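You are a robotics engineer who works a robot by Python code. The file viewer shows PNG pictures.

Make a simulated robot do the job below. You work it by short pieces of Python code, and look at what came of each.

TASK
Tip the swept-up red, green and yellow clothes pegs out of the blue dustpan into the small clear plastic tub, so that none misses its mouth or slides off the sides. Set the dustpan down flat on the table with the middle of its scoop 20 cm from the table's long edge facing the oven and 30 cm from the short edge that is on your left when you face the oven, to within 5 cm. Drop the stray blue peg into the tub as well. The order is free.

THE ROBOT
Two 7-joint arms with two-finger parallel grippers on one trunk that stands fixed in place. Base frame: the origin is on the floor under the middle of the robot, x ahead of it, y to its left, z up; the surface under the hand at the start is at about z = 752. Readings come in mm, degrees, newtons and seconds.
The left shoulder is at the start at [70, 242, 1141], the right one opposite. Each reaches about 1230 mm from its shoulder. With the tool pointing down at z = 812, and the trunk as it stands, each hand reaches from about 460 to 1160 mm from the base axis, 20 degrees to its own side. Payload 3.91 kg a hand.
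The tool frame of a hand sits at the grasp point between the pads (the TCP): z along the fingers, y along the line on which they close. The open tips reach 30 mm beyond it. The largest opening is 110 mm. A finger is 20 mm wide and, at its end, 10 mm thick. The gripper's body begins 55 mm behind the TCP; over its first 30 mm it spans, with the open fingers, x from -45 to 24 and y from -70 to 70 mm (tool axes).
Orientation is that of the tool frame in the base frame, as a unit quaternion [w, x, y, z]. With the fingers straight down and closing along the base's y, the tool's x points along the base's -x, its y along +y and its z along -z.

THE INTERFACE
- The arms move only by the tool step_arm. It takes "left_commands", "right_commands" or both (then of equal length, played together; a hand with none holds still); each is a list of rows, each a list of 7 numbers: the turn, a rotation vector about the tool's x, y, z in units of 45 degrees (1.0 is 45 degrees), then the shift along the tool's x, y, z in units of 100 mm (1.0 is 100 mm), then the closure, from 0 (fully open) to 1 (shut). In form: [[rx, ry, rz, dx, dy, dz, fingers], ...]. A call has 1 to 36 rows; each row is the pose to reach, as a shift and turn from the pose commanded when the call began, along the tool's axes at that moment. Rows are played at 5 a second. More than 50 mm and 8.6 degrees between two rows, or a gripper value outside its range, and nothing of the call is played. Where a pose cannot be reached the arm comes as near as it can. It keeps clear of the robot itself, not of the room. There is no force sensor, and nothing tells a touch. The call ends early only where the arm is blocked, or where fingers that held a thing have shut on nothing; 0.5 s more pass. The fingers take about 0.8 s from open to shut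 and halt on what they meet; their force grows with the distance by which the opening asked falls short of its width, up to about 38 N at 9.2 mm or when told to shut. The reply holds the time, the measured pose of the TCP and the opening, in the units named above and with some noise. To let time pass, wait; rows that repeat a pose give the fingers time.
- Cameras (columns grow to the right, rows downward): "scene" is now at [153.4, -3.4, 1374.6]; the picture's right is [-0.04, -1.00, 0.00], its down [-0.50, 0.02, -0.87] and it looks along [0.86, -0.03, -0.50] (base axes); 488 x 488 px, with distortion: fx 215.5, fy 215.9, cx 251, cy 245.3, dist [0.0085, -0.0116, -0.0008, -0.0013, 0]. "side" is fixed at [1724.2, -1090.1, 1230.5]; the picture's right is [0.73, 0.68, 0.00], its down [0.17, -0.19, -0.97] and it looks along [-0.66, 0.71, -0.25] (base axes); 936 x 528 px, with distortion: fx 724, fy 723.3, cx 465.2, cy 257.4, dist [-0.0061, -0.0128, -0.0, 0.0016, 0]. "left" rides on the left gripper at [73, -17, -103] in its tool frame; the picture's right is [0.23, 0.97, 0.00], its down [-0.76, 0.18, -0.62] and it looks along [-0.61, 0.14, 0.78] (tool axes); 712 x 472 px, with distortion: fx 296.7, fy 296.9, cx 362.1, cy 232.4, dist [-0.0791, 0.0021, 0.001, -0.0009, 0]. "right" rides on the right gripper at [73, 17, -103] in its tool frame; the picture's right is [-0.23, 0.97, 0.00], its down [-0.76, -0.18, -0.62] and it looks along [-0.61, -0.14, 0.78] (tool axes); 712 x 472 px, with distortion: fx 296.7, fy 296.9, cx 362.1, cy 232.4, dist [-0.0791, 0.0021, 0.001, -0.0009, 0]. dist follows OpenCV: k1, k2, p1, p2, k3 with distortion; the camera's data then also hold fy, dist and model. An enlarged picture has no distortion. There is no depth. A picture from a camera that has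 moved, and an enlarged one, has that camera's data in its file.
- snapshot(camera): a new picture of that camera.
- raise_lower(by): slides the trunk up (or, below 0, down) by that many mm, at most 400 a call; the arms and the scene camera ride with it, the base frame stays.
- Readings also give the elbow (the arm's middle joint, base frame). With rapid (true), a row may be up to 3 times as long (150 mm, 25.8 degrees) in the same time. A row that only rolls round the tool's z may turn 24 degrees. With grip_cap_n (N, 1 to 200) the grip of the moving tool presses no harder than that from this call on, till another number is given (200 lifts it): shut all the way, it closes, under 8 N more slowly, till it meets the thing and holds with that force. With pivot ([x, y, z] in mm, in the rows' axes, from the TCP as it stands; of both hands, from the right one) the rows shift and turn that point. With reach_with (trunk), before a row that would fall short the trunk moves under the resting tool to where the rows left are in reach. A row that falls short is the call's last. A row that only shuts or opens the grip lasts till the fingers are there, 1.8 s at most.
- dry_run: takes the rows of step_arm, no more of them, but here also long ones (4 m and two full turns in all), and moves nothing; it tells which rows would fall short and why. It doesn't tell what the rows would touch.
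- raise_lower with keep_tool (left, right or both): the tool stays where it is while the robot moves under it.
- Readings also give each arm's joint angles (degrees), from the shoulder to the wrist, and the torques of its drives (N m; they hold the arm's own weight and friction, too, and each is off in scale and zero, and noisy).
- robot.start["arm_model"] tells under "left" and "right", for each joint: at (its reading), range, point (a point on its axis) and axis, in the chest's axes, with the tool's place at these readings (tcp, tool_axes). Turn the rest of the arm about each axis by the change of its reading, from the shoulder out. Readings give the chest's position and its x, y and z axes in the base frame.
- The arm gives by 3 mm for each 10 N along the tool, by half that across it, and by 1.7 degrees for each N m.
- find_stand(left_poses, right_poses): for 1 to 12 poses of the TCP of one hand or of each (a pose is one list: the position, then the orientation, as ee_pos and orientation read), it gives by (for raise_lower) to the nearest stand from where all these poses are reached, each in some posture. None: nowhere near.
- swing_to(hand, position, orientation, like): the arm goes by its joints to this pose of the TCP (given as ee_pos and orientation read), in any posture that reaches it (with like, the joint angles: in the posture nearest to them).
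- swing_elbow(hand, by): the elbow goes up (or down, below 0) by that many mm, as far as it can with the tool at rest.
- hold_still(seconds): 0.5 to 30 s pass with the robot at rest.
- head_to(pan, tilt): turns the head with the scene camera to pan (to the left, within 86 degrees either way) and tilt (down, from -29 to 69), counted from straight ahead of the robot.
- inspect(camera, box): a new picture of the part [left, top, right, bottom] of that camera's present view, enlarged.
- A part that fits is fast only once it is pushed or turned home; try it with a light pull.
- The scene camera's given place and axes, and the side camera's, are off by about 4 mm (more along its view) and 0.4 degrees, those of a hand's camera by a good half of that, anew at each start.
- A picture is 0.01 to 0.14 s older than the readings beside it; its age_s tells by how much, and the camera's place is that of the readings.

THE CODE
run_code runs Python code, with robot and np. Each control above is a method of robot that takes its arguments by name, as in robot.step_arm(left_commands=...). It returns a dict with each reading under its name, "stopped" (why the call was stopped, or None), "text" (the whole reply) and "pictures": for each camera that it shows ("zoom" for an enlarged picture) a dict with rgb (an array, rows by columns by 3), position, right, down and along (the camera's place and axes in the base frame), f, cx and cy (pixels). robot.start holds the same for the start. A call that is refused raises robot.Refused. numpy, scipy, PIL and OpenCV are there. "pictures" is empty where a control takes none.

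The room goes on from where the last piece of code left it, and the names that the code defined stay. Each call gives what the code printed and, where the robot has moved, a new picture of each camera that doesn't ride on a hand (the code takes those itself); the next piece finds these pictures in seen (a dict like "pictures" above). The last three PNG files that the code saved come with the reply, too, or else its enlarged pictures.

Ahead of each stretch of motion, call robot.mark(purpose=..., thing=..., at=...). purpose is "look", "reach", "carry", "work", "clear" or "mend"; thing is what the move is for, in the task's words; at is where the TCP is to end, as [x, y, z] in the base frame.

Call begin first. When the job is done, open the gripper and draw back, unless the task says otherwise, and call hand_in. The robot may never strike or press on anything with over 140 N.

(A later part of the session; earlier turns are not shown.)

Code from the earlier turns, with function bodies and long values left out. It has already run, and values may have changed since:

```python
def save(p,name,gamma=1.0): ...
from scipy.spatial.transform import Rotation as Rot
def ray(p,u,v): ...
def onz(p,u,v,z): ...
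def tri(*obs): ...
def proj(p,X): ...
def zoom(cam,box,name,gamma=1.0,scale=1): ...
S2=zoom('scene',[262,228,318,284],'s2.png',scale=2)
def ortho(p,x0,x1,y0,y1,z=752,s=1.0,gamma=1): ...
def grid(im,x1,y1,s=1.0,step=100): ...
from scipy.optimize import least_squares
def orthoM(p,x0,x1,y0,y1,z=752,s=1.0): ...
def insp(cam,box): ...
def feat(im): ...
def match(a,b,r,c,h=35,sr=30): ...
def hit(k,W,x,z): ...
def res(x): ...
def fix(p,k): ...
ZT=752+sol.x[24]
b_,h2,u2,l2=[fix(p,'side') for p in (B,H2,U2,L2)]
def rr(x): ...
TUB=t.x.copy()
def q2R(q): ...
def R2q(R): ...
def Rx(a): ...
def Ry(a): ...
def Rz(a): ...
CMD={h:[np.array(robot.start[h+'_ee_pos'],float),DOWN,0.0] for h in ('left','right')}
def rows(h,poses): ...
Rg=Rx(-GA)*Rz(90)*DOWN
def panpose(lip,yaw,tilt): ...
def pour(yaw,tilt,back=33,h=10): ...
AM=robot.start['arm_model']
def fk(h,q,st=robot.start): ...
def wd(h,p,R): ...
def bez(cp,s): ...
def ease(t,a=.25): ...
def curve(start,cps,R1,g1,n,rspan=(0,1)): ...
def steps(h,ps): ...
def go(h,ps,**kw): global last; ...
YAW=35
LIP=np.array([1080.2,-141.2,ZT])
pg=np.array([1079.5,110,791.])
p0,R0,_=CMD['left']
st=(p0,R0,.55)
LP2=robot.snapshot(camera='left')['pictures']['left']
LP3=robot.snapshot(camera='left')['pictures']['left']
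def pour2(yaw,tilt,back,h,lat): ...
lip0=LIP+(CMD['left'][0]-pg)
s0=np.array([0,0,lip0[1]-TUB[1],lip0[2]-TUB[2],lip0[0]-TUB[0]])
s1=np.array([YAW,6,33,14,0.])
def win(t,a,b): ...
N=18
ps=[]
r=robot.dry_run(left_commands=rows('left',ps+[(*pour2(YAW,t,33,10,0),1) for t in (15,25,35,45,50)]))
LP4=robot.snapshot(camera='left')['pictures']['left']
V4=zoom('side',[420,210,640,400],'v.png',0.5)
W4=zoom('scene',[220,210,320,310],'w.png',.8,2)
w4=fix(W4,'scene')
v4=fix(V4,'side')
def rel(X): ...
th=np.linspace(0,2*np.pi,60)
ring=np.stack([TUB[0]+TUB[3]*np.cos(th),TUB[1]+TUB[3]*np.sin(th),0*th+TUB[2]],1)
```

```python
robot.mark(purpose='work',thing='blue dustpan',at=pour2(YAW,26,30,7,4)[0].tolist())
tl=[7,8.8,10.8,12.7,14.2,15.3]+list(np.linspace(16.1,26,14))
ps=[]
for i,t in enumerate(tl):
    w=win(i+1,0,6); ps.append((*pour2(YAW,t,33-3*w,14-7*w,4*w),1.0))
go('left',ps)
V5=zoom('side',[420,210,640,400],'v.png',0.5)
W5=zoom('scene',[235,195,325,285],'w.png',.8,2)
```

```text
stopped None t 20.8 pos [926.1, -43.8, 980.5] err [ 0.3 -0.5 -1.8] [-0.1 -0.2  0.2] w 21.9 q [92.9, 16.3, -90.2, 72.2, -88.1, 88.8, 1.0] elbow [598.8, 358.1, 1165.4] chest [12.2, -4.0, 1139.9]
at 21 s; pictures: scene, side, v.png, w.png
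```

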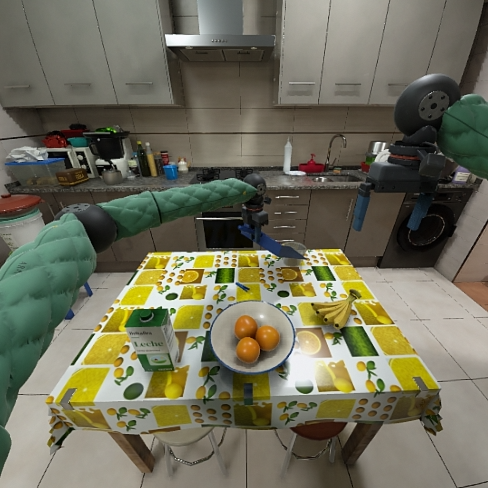

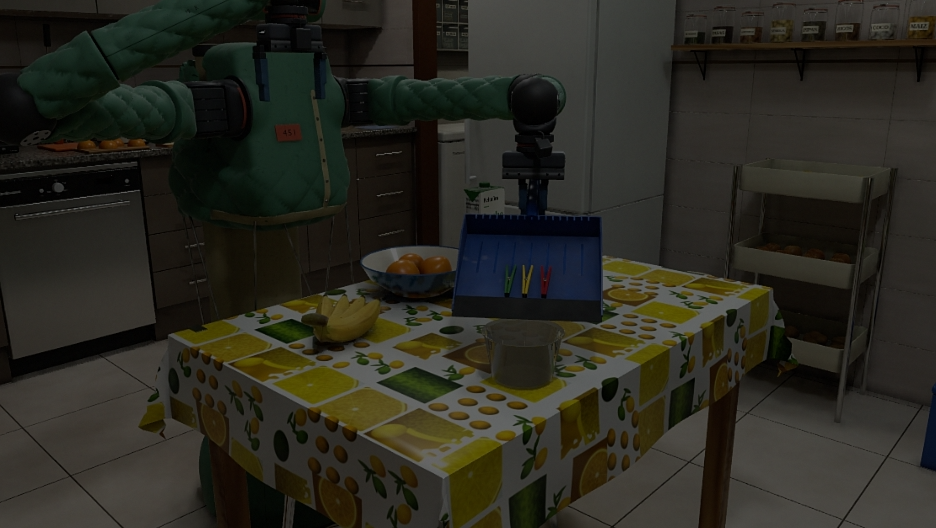

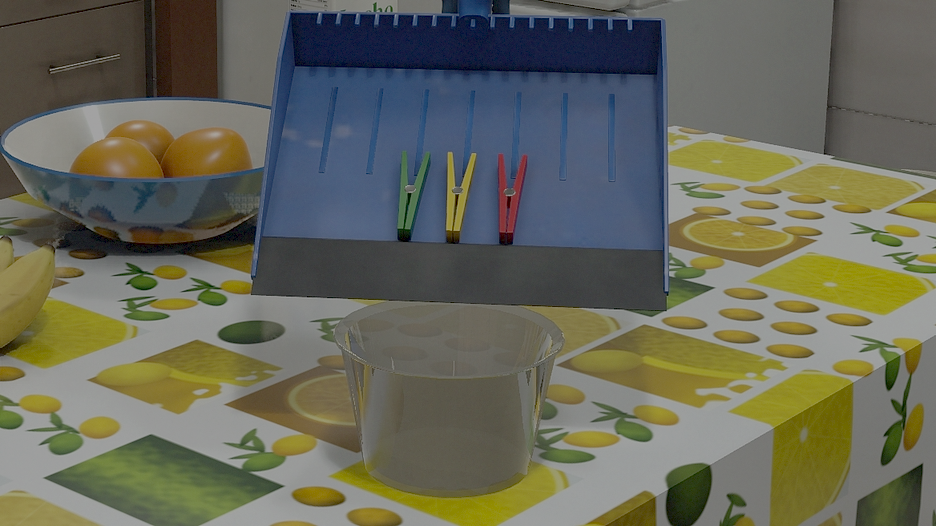

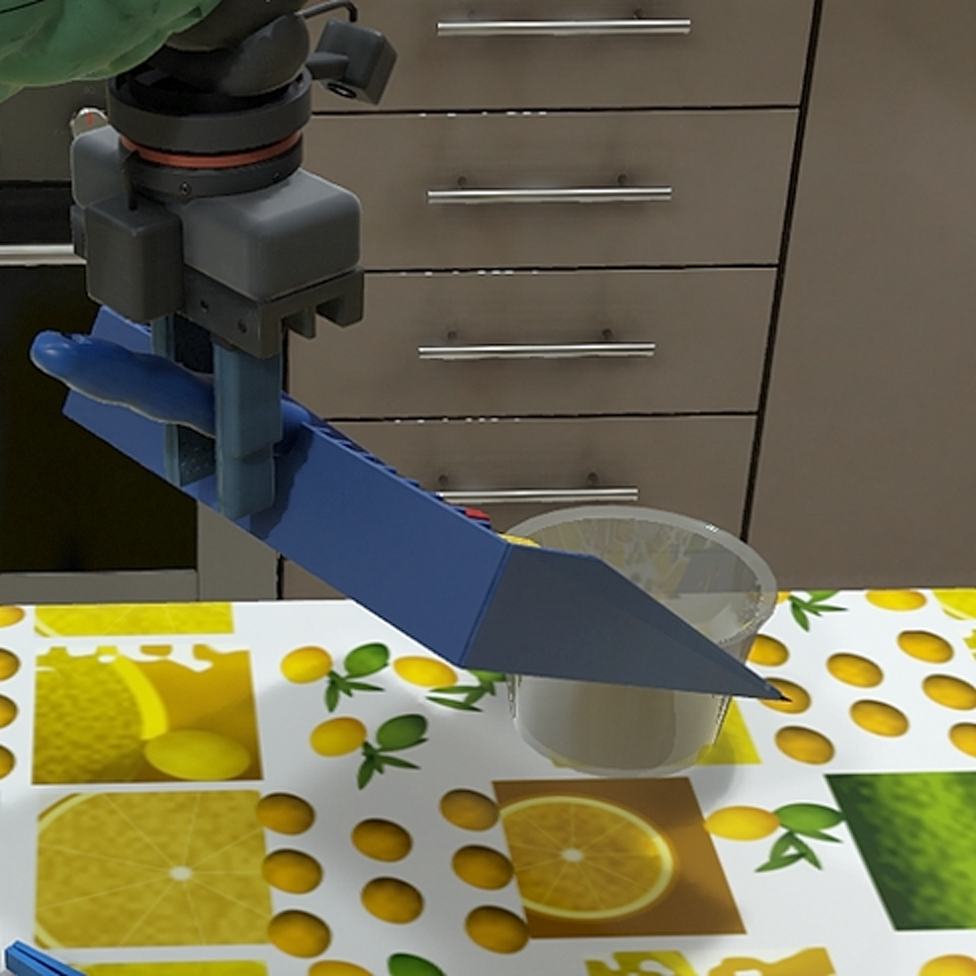

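```python
s2_=fix(S2,'scene')
def yz(obs):
    A_=[];b=[]
    for p,u,v in obs:
        o,d=ray(p,u,v); n=np.array([d[2],-d[1]]); n/=np.linalg.norm(n); A_.append(n); b.append(n@o[1:])
    return np.linalg.lstsq(np.array(A_),np.array(b),rcond=None)[0].round(1)
print('crest',yz([(s2_,23,330),(s2_,90,763),(l2,579,378),(l2,65,225)]),'edge',yz([(s2_,151,341),(s2_,246,799),(l2,510,461),(l2,45,313)]),'foot',onz(s2_,10,333,753),onz(s2_,74,760,753))
w5=fix(W5,'scene');v5=fix(V5,'side')
X,e=tri((w5,792,699),(v5,251,294));print(rel(X),e)
K1=zoom('side',[485,255,575,325],'a.png',0.5)
for yaw in (35,45,55):
    r=robot.dry_run(left_commands=rows('left',[(*pour2(min(yaw,35+(t-26)*1.0),t,30,9,4),1) for t in range(30,76,3)]));print(yaw,r['text'])
```

```text
crest [-103.7  757.8] edge [-145.8  750.7] foot [1204.4306425  -100.22321103  753.        ] [ 976.32901673 -100.15326416  753.        ]
[-117.4   29.3    9. ] [0.1, 0.1]
35 left hand would fall short: row 9, 10, 11, 12, 13, 14, 15, 16 (row 9: joint 6 at its end (1 is at the shoulder); short by 7.0 mm and 2.0 degrees; no clear posture reaches the last pose from here; with reach_with the robot looks for a place from which the rows are in reach)
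45 left hand would fall short: row 9, 10, 11, 12, 13, 14, 15, 16 (row 9: joint 6 at its end (1 is at the shoulder); short by 4.0 mm and 1.0 degrees; no clear posture reaches the last pose from here; with reach_with the robot looks for a place from which the rows are in reach)
55 left hand would fall short: row 10, 11, 12, 13, 14, 15, 16 (row 10: joint 6 at its end (1 is at the shoulder); short by 15.0 mm and 3.0 degrees; no clear posture reaches the last pose from here; with reach_with the robot looks for a place from which the rows are in reach)
at 21 s; pictures: scene, side, a.png
```

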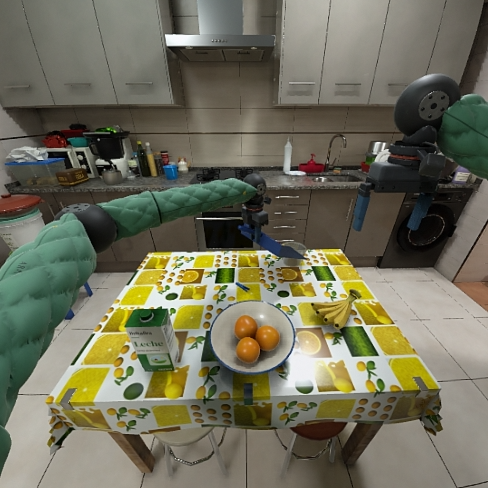

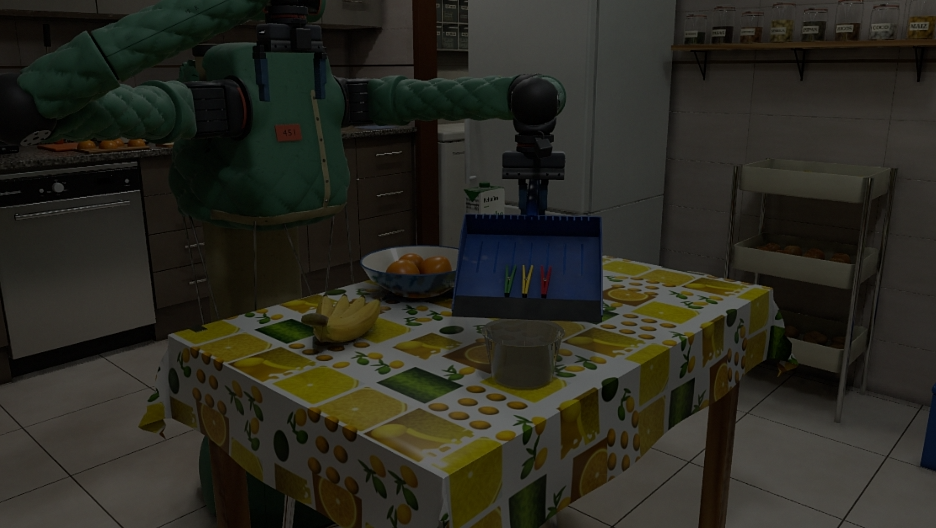

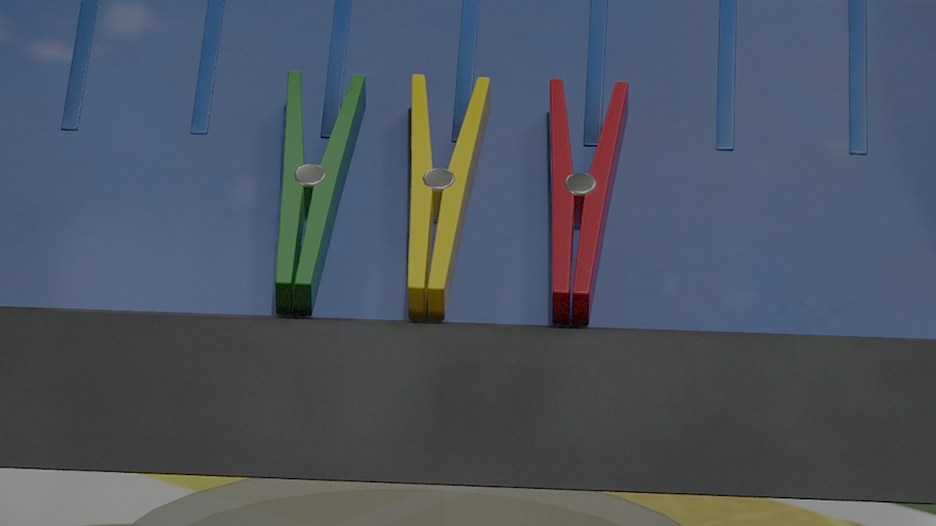

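```python
for yaw in (35,42,50,58):
    T=[30,35,40,45]+list(range(50,60))
    pp=[(*pour2(35+(yaw-35)*win(t,26,50),t,30+10*win(t,26,45),8,3),1) for t in T]
    r=robot.dry_run(left_commands=rows('left',pp));print(yaw,r['text'][:150],[wd('left',p,R) for p,R,g in pp[4::2]])
print(last['text'])
```

```text
35 left hand would fall short: row 10, 11, 12, 13, 14 (row 10: joint 6 at its end (1 is at the shoulder); short by 4.0 mm and 1.0 degrees; no clear postu [np.float64(1020.0), np.float64(1032.0), np.float64(1044.0), np.float64(1056.0), np.float64(1068.0)]
42 left hand would fall short: row 11, 12, 13, 14 (row 11: joint 2, 6 at its end (1 is at the shoulder); short by 6.0 mm and 1.0 degrees; no clear postur [np.float64(1015.0), np.float64(1027.0), np.float64(1040.0), np.float64(1053.0), np.float64(1066.0)]
50 left hand would fall short: row 11, 12, 13, 14 (row 11: joint 2, 3, 6 at its end (1 is at the shoulder); short by 5.0 mm and 1.0 degrees; no clear pos [np.float64(1010.0), np.float64(1023.0), np.float64(1036.0), np.float64(1050.0), np.float64(1063.0)]
58 left hand would fall short: row 11, 12, 13, 14 (row 11: joint 2, 3, 6 at its end (1 is at the shoulder); short by 4.0 mm and 1.0 degrees; no clear pos [np.float64(1007.0), np.float64(1020.0), np.float64(1034.0), np.float64(1048.0), np.float64(1062.0)]
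t: 20.8
left_ee_pos: [926.1, -43.8, 980.5]
left_orientation: [0.008, 0.887, -0.46, 0.017]
left_gripper_width: 21.9
left_joint angles: [92.9, 16.3, -90.2, 72.2, -88.1, 88.8, 1.0]
left_joint torques: [60.86, 0.48, 17.34, -1.46, 0.02, -0.48, 0.05]
left_elbow: [598.8, 358.1, 1165.4]
right_ee_pos: [566.4, -301.9, 1206.1]
right_orientation: [-0.001, 0.0, 1.0, 0.0]
right_gripper_width: 110.1
right_joint angles: [93.5, 61.1, -60.4, 124.5, 110.8, -115.3, 68.5]
right_joint torques: [35.5, -5.6, 15.8, -8.85, 0.03, 0.07, -0.07]
right_elbow: [355.5, -699.4, 1178.3]
left joints allow a turn about the tool's z of: [170.0, -170.0]
trunk travel left (down, up): [-586.0, 354.0]
chest position: [12.2, -4.0, 1139.9]
chest axes: [[0.9999, 0.0001, -0.0105], [-0.0001, 1.0, 0.0031], [0.0105, -0.0031, 0.9999]]
head pan, tilt: [-2.2, 29.6]
at 21 s; pictures: scene, side
```

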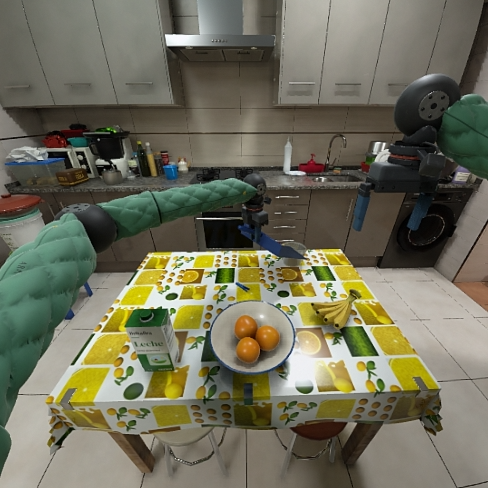

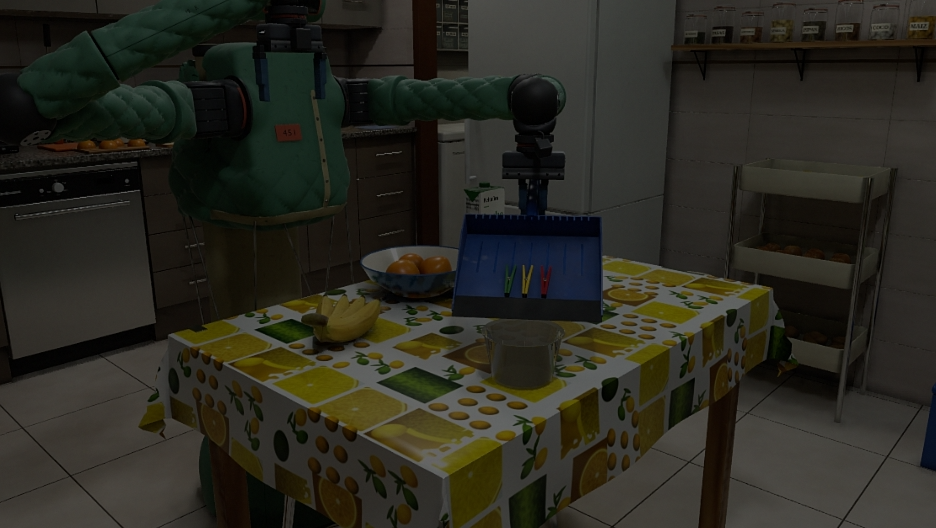

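```python
def pp(t): return (*pour2(35+7*win(t,26,50),t,30+9*win(t,26,48),7+win(t,26,40),4-win(t,26,40)),1.0)
robot.mark(purpose='work',thing='blue dustpan',at=pp(53)[0].tolist())
ps=[pp(26+27*ease(i/19,.15)) for i in range(1,20)]
go('left',ps)
V5=zoom('side',[420,180,640,400],'v.png',0.5)
W5=zoom('scene',[245,185,335,275],'w.png',.8,2)
K1=zoom('side',[475,245,585,395],'a.png',0.5)
```

```text
stopped None t 25.3 pos [956.4, -121.8, 1063.0] err [ 0.7 -0.4  1.3] [-0.1  0.   0.3] w 21.9 q [101.0, -10.2, -105.3, 30.2, -73.9, 114.9, -9.6] elbow [589.4, 114.0, 1227.4] chest [12.1, -6.4, 1135.4]
at 25 s; pictures: scene, side, v.png, w.png, a.png
```

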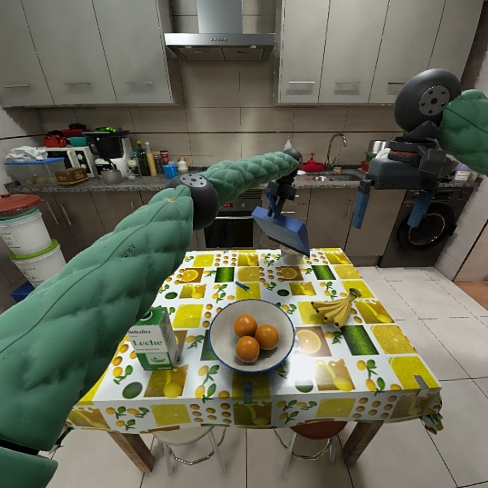

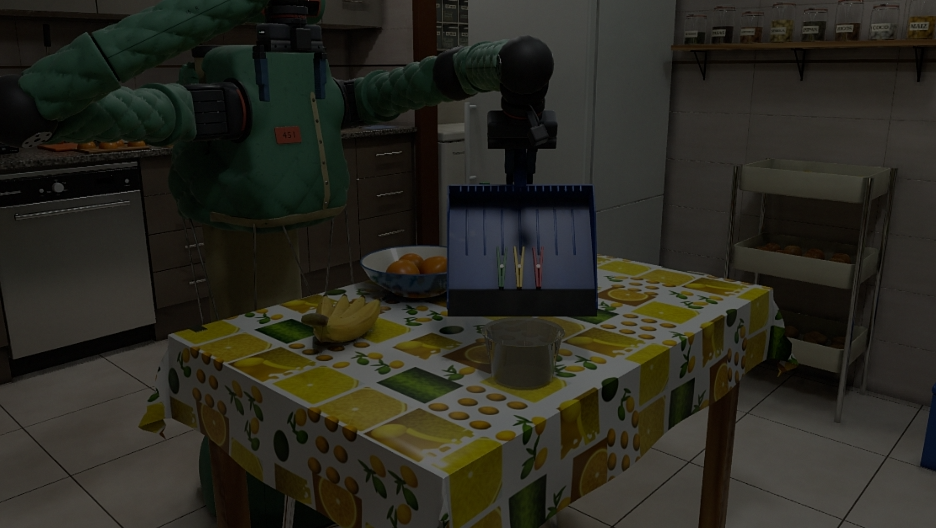

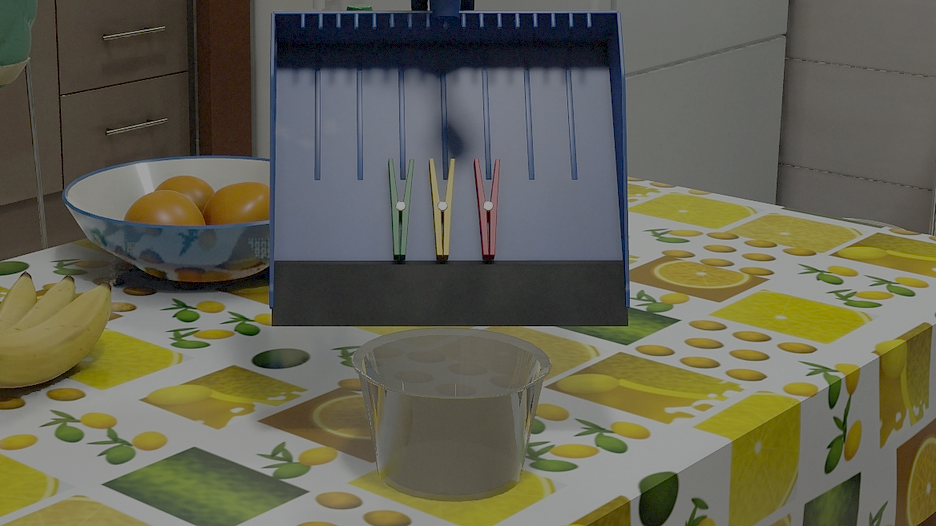

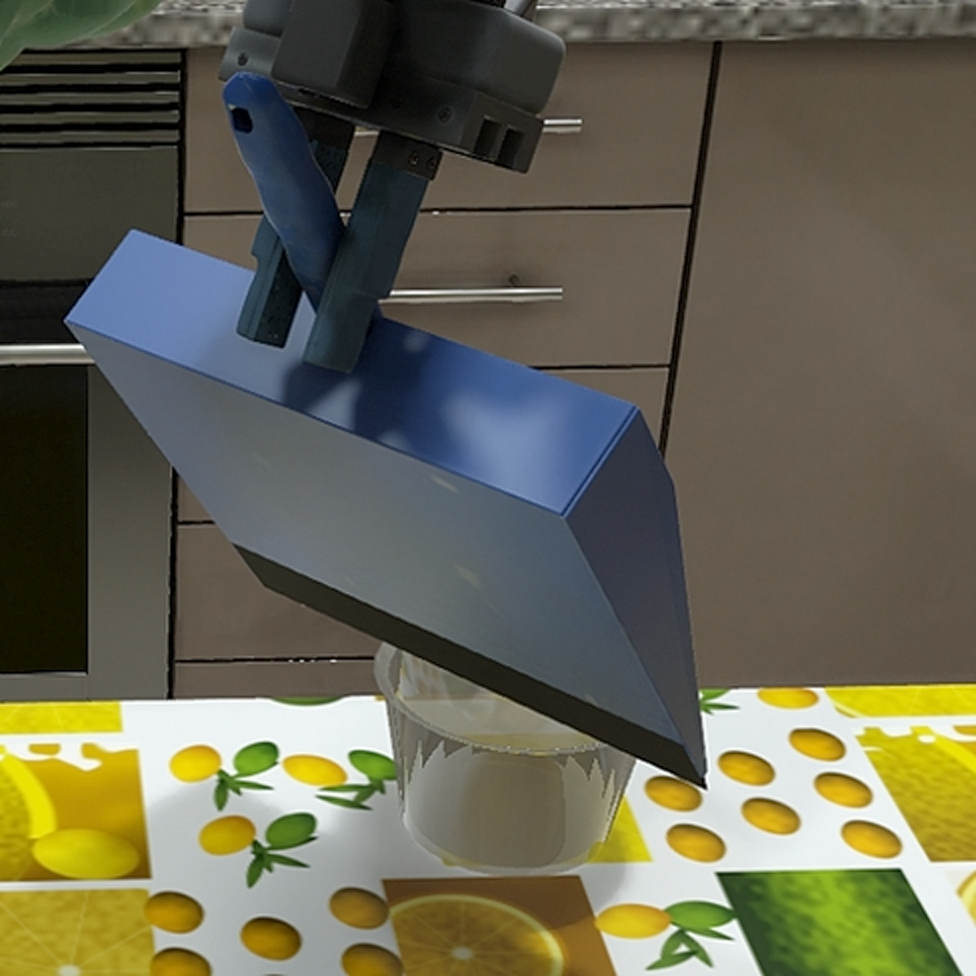

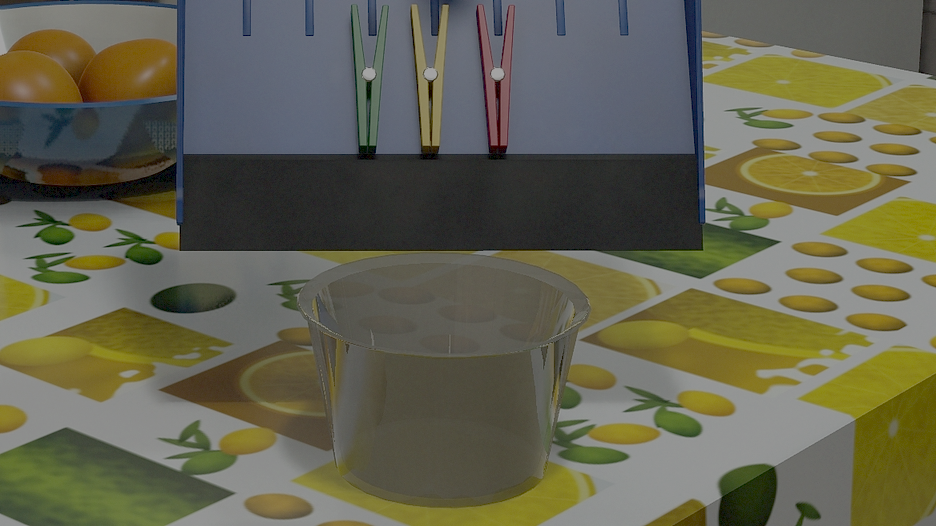

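```python
K2=zoom('side',[492,275,548,305],'a.png',0.4)
K3=zoom('side',[570,275,610,320],'b.png',0.4)
LP5=robot.snapshot(camera='left')['pictures']['left'];save(LP5,'l1.png')
```

```text
at 25 s; pictures: a.png, b.png, l1.png
```

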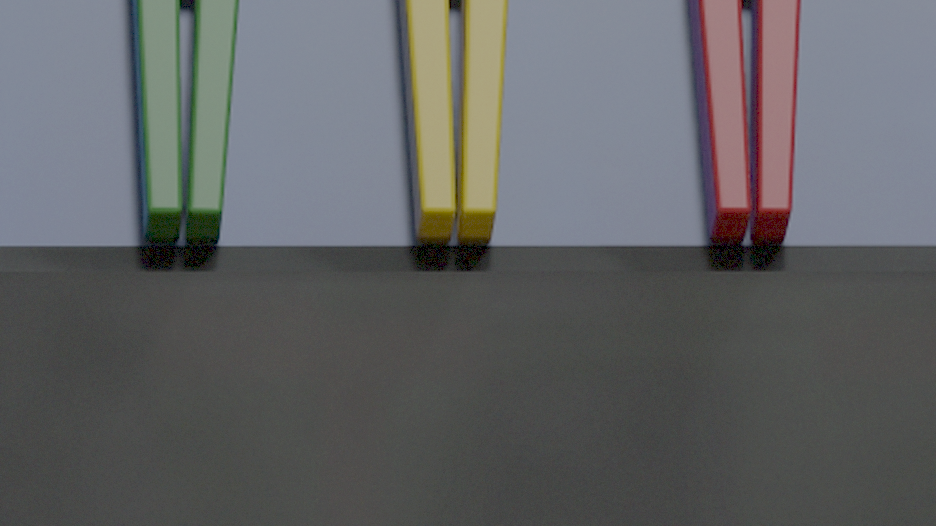

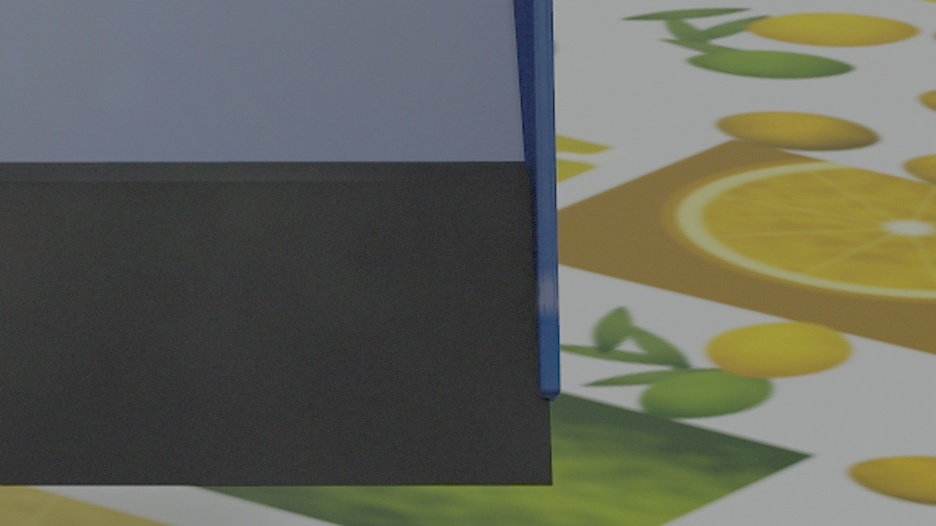

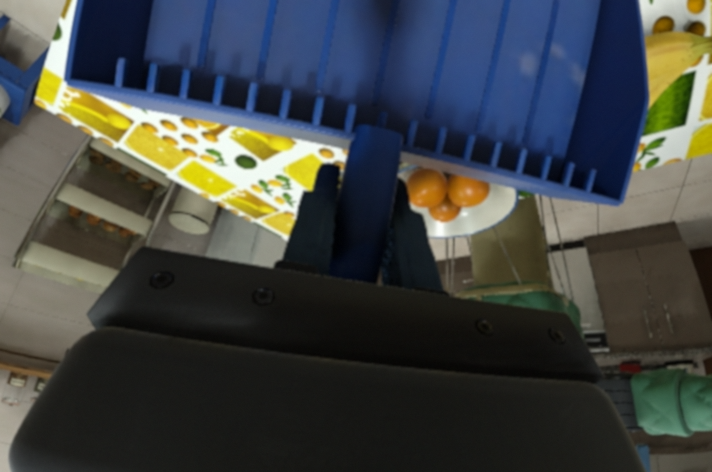

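```python
YAW=42
w5=fix(W5,'scene');v5=fix(V5,'side')
Xn,e=tri((w5,706,789),(v5,272,326));Xf,e2=tri((w5,268,588),(v5,628,326));print(rel(Xn),e,rel(Xf),e2)
Rp=Rz(42)*Rx(53); nn=Rp.apply([0,0,1])
def onpan(p,u,v,hh):
    o,d=ray(p,u,v); return o+d*((Xn+hh*nn-o)@nn)/(d@nn)
print([rel(onpan(v5,u,206,13.5)) for u in (400.5,442.5,488)])
fw=(*pour2(42,51.3,24,10,3),1.0); bw=(*pour2(42,53.3,54,10,3),1.0); mid=(*pour2(42,53,39,8,3),1.0)
shake=[bw,fw]*4+[mid]
print([wd('left',p,R) for p,R,g in (fw,mid,bw)],steps('left',shake),robot.dry_run(left_commands=rows('left',shake))['text'])
for yaw in (0,15,30):
    pr=[(*pour2(yaw,t,40,10,0),1.0) for t in (25,40,55,70,80,90,100)]
    print(yaw,[wd('right',p,R) for p,R,g in pr],robot.dry_run(right_commands=rows('right',[(*panpose([1070,165,ZT],60,0),1.)]+pr))['text'][:200])
```

```text
[-118.7   35.8   11.3] [0.3, 0.3] [122.2  35.5  10.8] [1.1, 1.1]
[array([-30.4,  74.6,  85.3]), array([-1.4, 74.6, 85.3]), array([29.9, 74.6, 85.3])]
[np.float64(1038.0), np.float64(1035.0), np.float64(1023.0)] (np.float64(22.6), np.float64(2.0)) every row is in reach
0 [np.float64(1024.0), np.float64(1006.0), np.float64(996.0), np.float64(994.0), np.float64(997.0), np.float64(1004.0), np.float64(1014.0)] right hand would fall short: row 1, 2, 3, 4, 5, 6, 7 (row 1: the arm would meet the other arm; short by 481.0 mm and 93.0 degrees; another posture of the arm reaches the last pose; with reach_with the
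15 [np.float64(956.0), np.float64(963.0), np.float64(979.0), np.float64(1004.0), np.float64(1024.0), np.float64(1046.0), np.float64(1069.0)] right hand would fall short: row 1, 2, 3, 4, 5, 6, 7, 8 (row 1: the arm would meet the other arm; short by 481.0 mm and 93.0 degrees; no clear posture reaches the last pose from here; with reach_with 
30 [np.float64(889.0), np.float64(920.0), np.float64(963.0), np.float64(1013.0), np.float64(1048.0), np.float64(1083.0), np.float64(1118.0)] right hand would fall short: row 1, 2, 3, 4, 5, 6, 7, 8 (row 1: the arm would meet the other arm; short by 481.0 mm and 93.0 degrees; no clear posture reaches the last pose from here; with reach_with
at 25 s; pictures: scene, side
```

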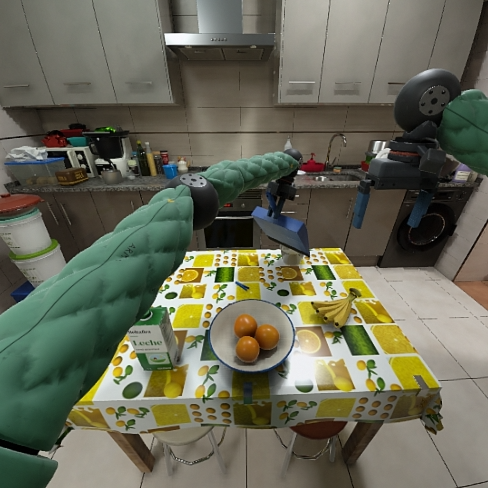

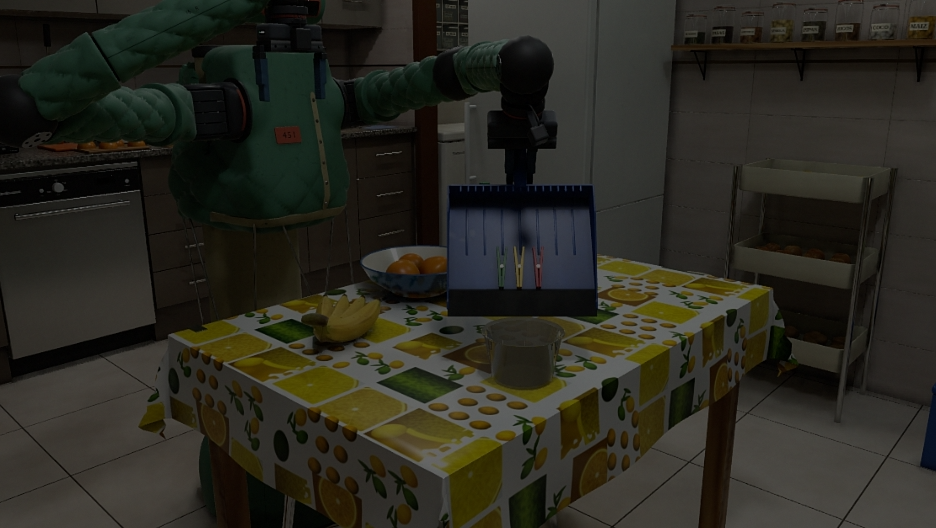

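```python
fw=(*pour2(42,51.6,26,9,3),1.0); bw=(*pour2(42,53.6,56,9,3),1.0)
shake=[bw,fw]*4+[mid]
print(robot.dry_run(left_commands=rows('left',shake))['text'])
robot.mark(purpose='work',thing='blue dustpan',at=mid[0].tolist())
go('left',shake)
V5=zoom('side',[420,180,640,400],'v.png',0.5)
K2=zoom('side',[492,275,548,305],'a.png',0.4)
W5=zoom('scene',[255,205,335,285],'w.png',.8,2)
```

```text
every row is in reach
stopped None t 27.5 pos [957.2, -122.7, 1062.5] err [ 1.5 -1.3  0.8] [-0.1  0.1  0.1] w 21.9 q [100.9, -9.9, -104.9, 30.7, -74.3, 114.9, -9.3] elbow [589.1, 114.1, 1228.5] chest [11.1, -5.7, 1135.5]
at 27 s; pictures: scene, side, v.png, a.png, w.png
```

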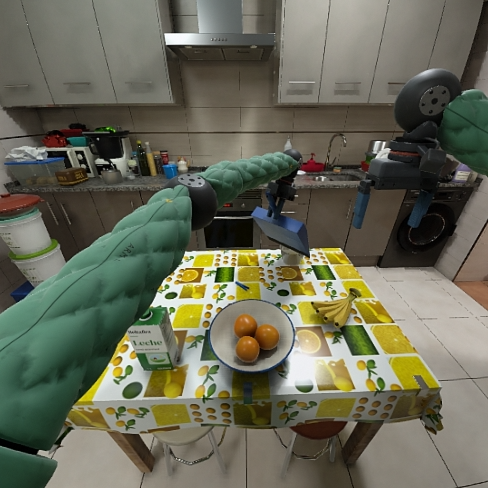

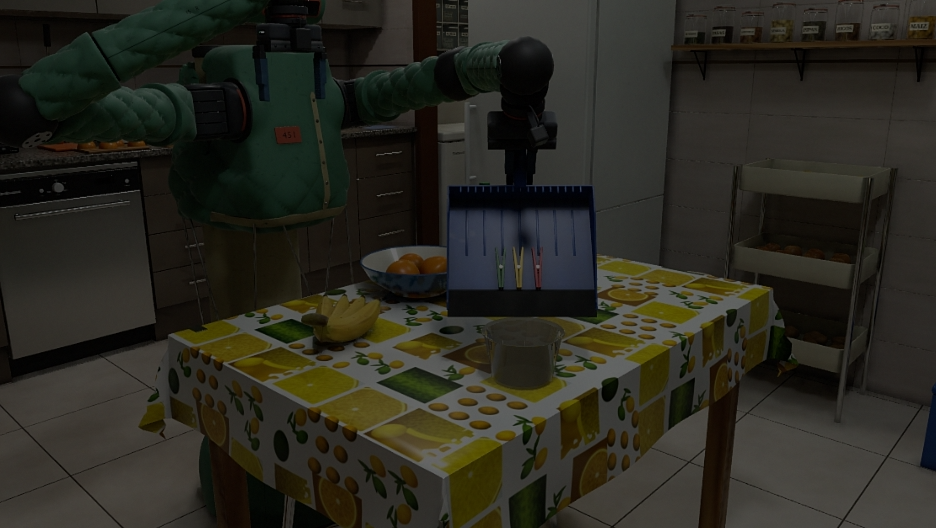

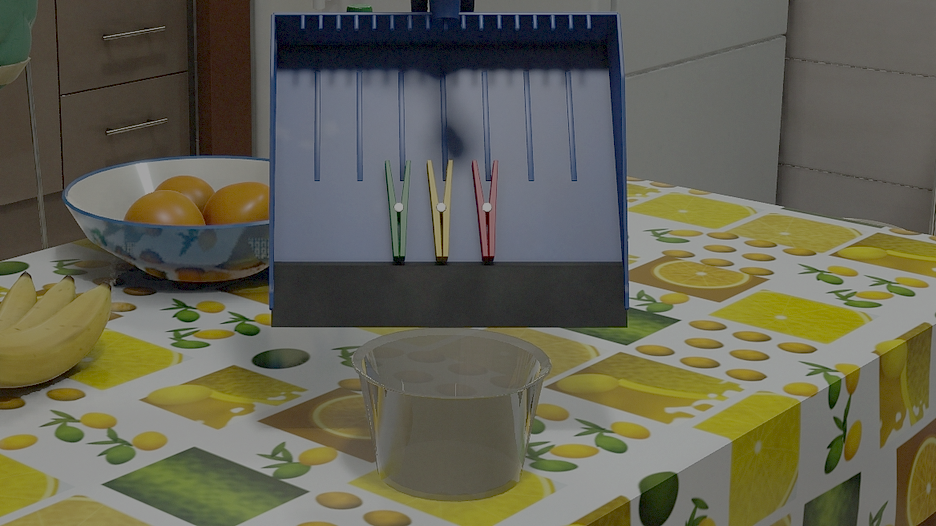

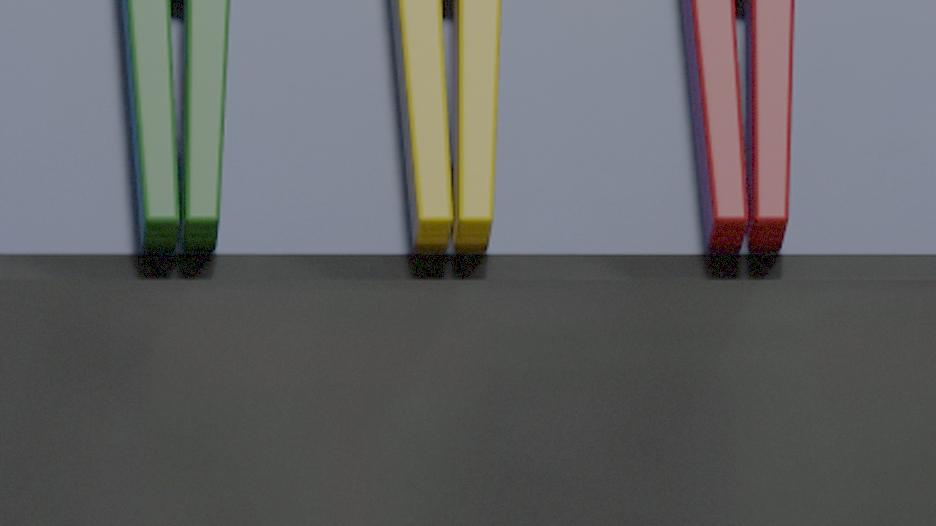

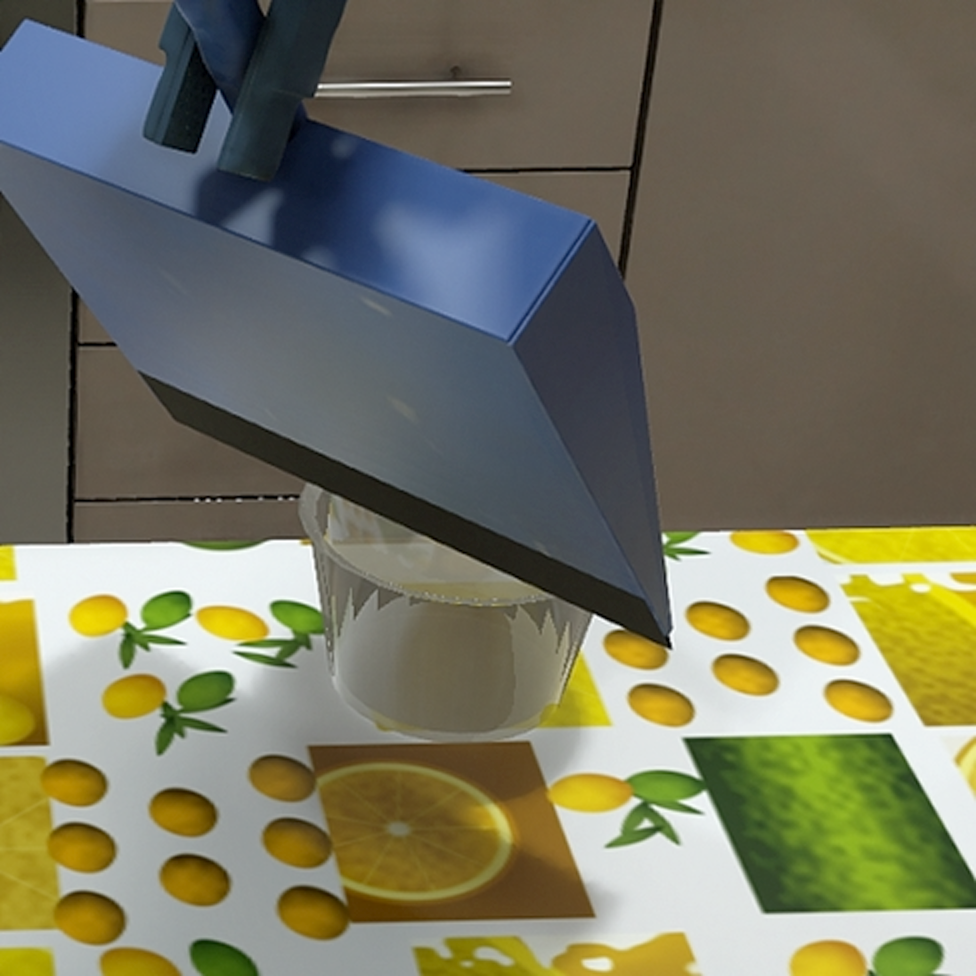

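```python
import math,time
def sim(mu2,rate=10,mu1=.4,th0=53,com=34.5):
    # planar peg on a pan pivoting about its lip; u = pour direction, w = up; origin at lip
    dt=4e-5;k=2e6;c=900;I=(72**2+100)/12;g=9810
    body=[(com,-5),(com,5),(com-72,5),(com-72,-5)]
    th=math.radians(th0);om=math.radians(rate)
    def rot(a,p): return (p[0]*math.cos(a)+p[1]*math.sin(a),-p[0]*math.sin(a)+p[1]*math.cos(a))
    x,z=rot(th,(-46.2-com,8));a=th;vx=om*z;vz=-om*x;w=om
    segs=[((-216,3),(-46.2,3),mu1),((-46.2,3),(-42,7.2),mu2),((-42,7.2),(0,0),mu2)]
    mem={};out=[];n=0
    while z>-40 and th<2:
        fx=0;fz=-g;tq=0;cs=[]
        for i,b in enumerate(body):
            r=rot(a,b);P_=(x+r[0],z+r[1]);q=rot(-th,P_)
            for j,(s,e,mu) in enumerate(segs):
                if s[0]-(.05 if j==1 else 0)<=q[0]<=e[0]+(.05 if j==0 else 0):
                    L=math.hypot(e[0]-s[0],e[1]-s[1]);nn=(-(e[1]-s[1])/L,(e[0]-s[0])/L);d=-((q[0]-s[0])*nn[0]+(q[1]-s[1])*nn[1])
                    if 0<d<1: cs.append(((i,j),P_,rot(th,nn),d,mu))
        for j,v in enumerate([(-42,7.2),(0,0)]):
            P_=rot(th,v);q=rot(-a,(P_[0]-x,P_[1]-z))
            if com-72<q[0]<com and -5<q[1]<5:
                d,nn=min((com-q[0],(-1,0)),(q[1]+5,(0,1)),(5-q[1],(0,-1)));cs.append(((9,j),P_,rot(a,nn),d,mu2))
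        m2={}
        for key,P_,nn,d,mu in cs:
            r=(P_[0]-x,P_[1]-z);v=(vx+w*r[1]-om*P_[1],vz-w*r[0]+om*P_[0]);t=(nn[1],-nn[0])
            N=max(0,k*d-c*(v[0]*nn[0]+v[1]*nn[1]));vt=v[0]*t[0]+v[1]*t[1]
            s=mem.get(key,0)+vt*dt;T=-k*s-c*vt
            if abs(T)>mu*N: T=math.copysign(mu*N,T);s=-T/k
            m2[key]=s;f=(N*nn[0]+T*t[0],N*nn[1]+T*t[1]);fx+=f[0];fz+=f[1];tq+=r[1]*f[0]-r[0]*f[1]
        mem=m2;vx+=fx*dt;vz+=fz*dt;w+=tq/I*dt;x+=vx*dt;z+=vz*dt;a+=w*dt;th+=om*dt;n+=1
        if n%50==0: out.append((math.degrees(th),x,z,math.degrees(a),vx,vz))
    return np.array(out)
def cross(o,h=6,com=34.5):
    us=[]
    for th,x,z,a,vx,vz in o:
        if z>50: continue
        A_=np.radians(a);s=np.linspace(com-72,com,73)
        for t in (-5,5):
            u=x+s*np.cos(A_)+t*np.sin(A_);w=z-s*np.sin(A_)+t*np.cos(A_);us+=list(u[abs(w+h)<1.5])
    return np.round([min(us),max(us)])
for mu2,th0 in ((.5,58),(.6,64),(.7,70),(.8,76),(1.0,78),(1.5,78)):
    for rate in (10,25):
        o=sim(mu2,rate,th0=th0);i=np.argmax(o[:,2]<-6);print(mu2,rate,o[i].round(),'span at rim level',cross(o))
```

```text
0.5 10 [   69.    19.    -6.    65.   400. -1095.] span at rim level [11. 28.]
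0.5 25 [   73.    20.    -7.    68.   382. -1130.] span at rim level [12. 28.]
0.6 10 [   75.    19.    -6.    70.   331. -1135.] span at rim level [11. 27.]
0.6 25 [   79.    20.    -7.    73.   306. -1178.] span at rim level [12. 26.]
0.7 10 [   82.    19.    -6.    76.   250. -1174.] span at rim level [12. 25.]
0.7 25 [   86.    18.    -6.    80.   202. -1216.] span at rim level [12. 24.]
0.8 10 [   86.    61.    -7.   202.   343. -1247.] span at rim level [31. 96.]
0.8 25 [   91.    65.    -8.   207.   360. -1246.] span at rim level [38. 99.]
1.0 10 [   86.    61.    -7.   202.   344. -1247.] span at rim level [31. 96.]
1.0 25 [   91.    66.    -8.   207.   360. -1246.] span at rim level [38. 99.]
1.5 10 [   86.    61.    -7.   202.   344. -1247.] span at rim level [31. 96.]
1.5 25 [   91.    65.    -8.   207.   360. -1246.] span at rim level [38. 99.]
at 27 s; pictures: none, as the robot has not moved
```

```python
def ik(h,p,R,q0,w=.05):
    rg=np.array(AM[h]['range'],float);q0=np.clip(q0,rg[:,0]+1,rg[:,1]-1)
    def f(q):
        pts,T=fk(h,q);U,_,Vt=np.linalg.svd(T)
        return np.r_[pts[7]-p,3*np.degrees((Rot.from_matrix(U@Vt)*R.inv()).as_rotvec()),w*(q-q0)]
    s=least_squares(f,q0,bounds=(rg[:,0],rg[:,1]));return s.x,np.linalg.norm(s.fun[:6])
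GOAL=np.array([972,220,ZT]); 
def goal_lip(yaw): return GOAL-Rz(yaw).apply([0,115,0])
pR,RR=panpose(goal_lip(42),42,0)
q=np.array(last['right_joint angles'])
for p,R,g in curve(CMD['right'],[pR+[-50,0,200],pR],RR,0,6): q,e=ik('right',p,R,q)
print('grasp',pR,q.round(),round(e,1),fk('right',q)[0][3].round())
for yaw in (0,10):
    q2=q.copy()
    for t in (0,25,50,70,85,95):
        q2,e=ik('right',*pour2(yaw+(12 if t==0 else 0),t,42,7,0),q2);print(yaw,t,q2.round(),round(e,1),fk('right',q2)[0][3].round())
```

```text
grasp [880.34421004 320.74793381 791.        ] [  83.  -20. -105.   43.   69.  -87.  -66.] 0.0 [ 563.  -27. 1072.]
0 0 [  89.   -1. -102.   45.   74.  -97.  -55.] 0.0 [ 610. -195. 1121.]
0 25 [ 91.  -1. -88.  30.  86. -93. -59.] 0.0 [ 611. -201. 1153.]
0 50 [ 90.  14. -75.  42.  98. -89. -61.] 0.0 [ 605. -334. 1151.]
0 70 [ 86.  21. -65.  44. 109. -88. -67.] 0.0 [ 587. -407. 1122.]
0 85 [ 82.  25. -57.  42. 118. -88. -72.] 0.0 [ 573. -441. 1092.]
0 95 [ 79.  26. -52.  38. 123. -90. -77.] 0.0 [ 566. -452. 1072.]
10 0 [  90.    7. -103.   64.   73.  -95.  -55.] 0.0 [ 612. -272. 1138.]
10 25 [ 91.   8. -89.  49.  87. -93. -59.] 0.0 [ 611. -280. 1153.]
10 50 [ 90.  16. -76.  48. 101. -92. -67.] 0.0 [ 599. -361. 1148.]
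10 70 [ 87.  20. -66.  41. 112. -94. -75.] 0.0 [ 590. -398. 1129.]
10 85 [ 85.  20. -59.  31. 120. -98. -83.] 0.0 [ 588. -401. 1117.]
10 95 [  86.   17.  -55.   17.  124. -104.  -90.] 0.1 [ 596. -373. 1128.]
at 27 s; pictures: none, as the robot has not moved
```

```python
l0=np.r_[TUB[:2],TUB[2]+8]+Rz(42).apply([3,39,0]); l1=goal_lip(42)+[0,0,-.5]
N=20; ps=[]
for i in range(1,N+1):
    t=i/N; lip=bez([l0,l0+[-25,130,20],l1+[0,-15,75],l1+[0,0,25],l1],ease(t,.3))
    ps.append((*panpose(lip,42,53*(1-win(t,0,.7))),1.0))
print(steps('left',ps),[p.round().tolist() for p,R,g in ps[-6:]])
r=robot.dry_run(left_commands=rows('left',ps));print(r['text']);assert 'every row' in r['text']
robot.mark(purpose='mend',thing='blue dustpan',at=ps[-1][0].tolist())
go('left',ps)
V6=zoom('side',[500,200,720,340],'v.png',0.5)
W6=zoom('scene',[150,215,250,315],'w.png',.8,2)
```

```text
(np.float64(58.0), np.float64(5.8)) [[880.0, 317.0, 808.0], [880.0, 319.0, 801.0], [880.0, 320.0, 796.0], [880.0, 321.0, 793.0], [880.0, 321.0, 791.0], [880.0, 321.0, 790.0]]
every row is in reach
Traceback (most recent call last):
  File "code27", line 10, in <module>
    go('left',ps)
    ~~^^^^^^^^^^^
  File "code9", line 37, in go
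    last=robot.step_arm(**{h+'_commands':rows(h,ps)},**kw)
Refused: row 6 steps farther than a row can; nothing moved
at 27 s; pictures: scene, side
```

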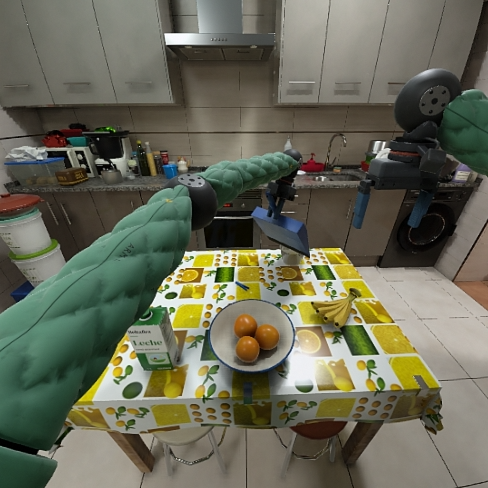

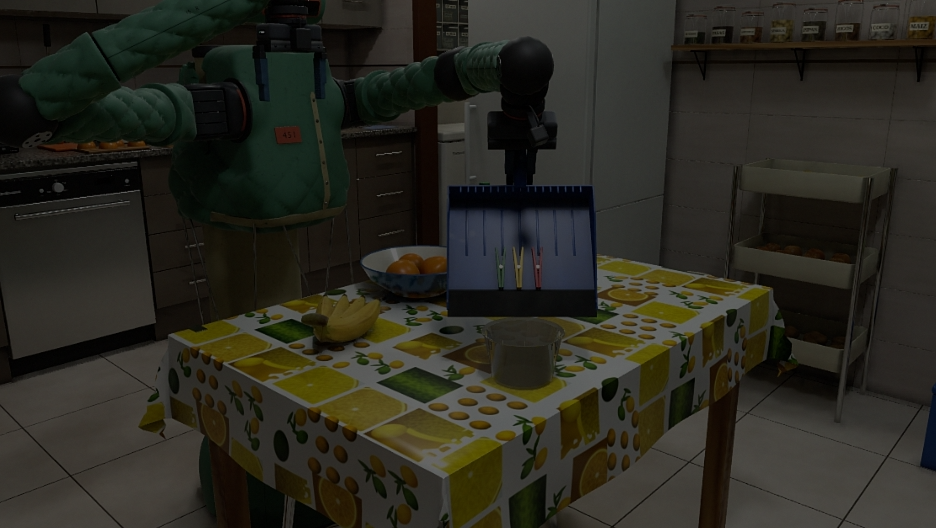

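```python
N=24; ps=[]
for i in range(1,N+1):
    t=i/N; lip=bez([l0,l0+[-35,70,15],l1+[0,-35,85],l1+[0,0,35],l1],ease(t,.3))
    ps.append((*panpose(lip,42,53*(1-win(t,0,.7))),1.0))
print(steps('left',ps),[p.round().tolist() for p,R,g in ps[-6:]])
r=robot.dry_run(left_commands=rows('left',ps));print(r['text']);assert 'every row' in r['text']
robot.mark(purpose='mend',thing='blue dustpan',at=ps[-1][0].tolist())
go('left',ps)
V6=zoom('side',[500,200,720,340],'v.png',0.5)
W6=zoom('scene',[150,215,250,315],'w.png',.8,2)
```

```text
(np.float64(46.7), np.float64(4.9)) [[880.0, 318.0, 806.0], [880.0, 320.0, 800.0], [880.0, 320.0, 796.0], [880.0, 321.0, 793.0], [880.0, 321.0, 791.0], [880.0, 321.0, 790.0]]
every row is in reach
stopped None t 32.5 pos [878.6, 321.1, 790.7] err [-1.7  0.4  0.2] [-0.5 -0.7  0. ] w 21.9 q [83.9, 54.5, -100.4, 92.4, -88.6, 46.1, -12.2] elbow [409.1, 660.7, 1096.8] chest [10.4, -0.8, 1140.2]
at 33 s; pictures: scene, side, v.png, w.png
```

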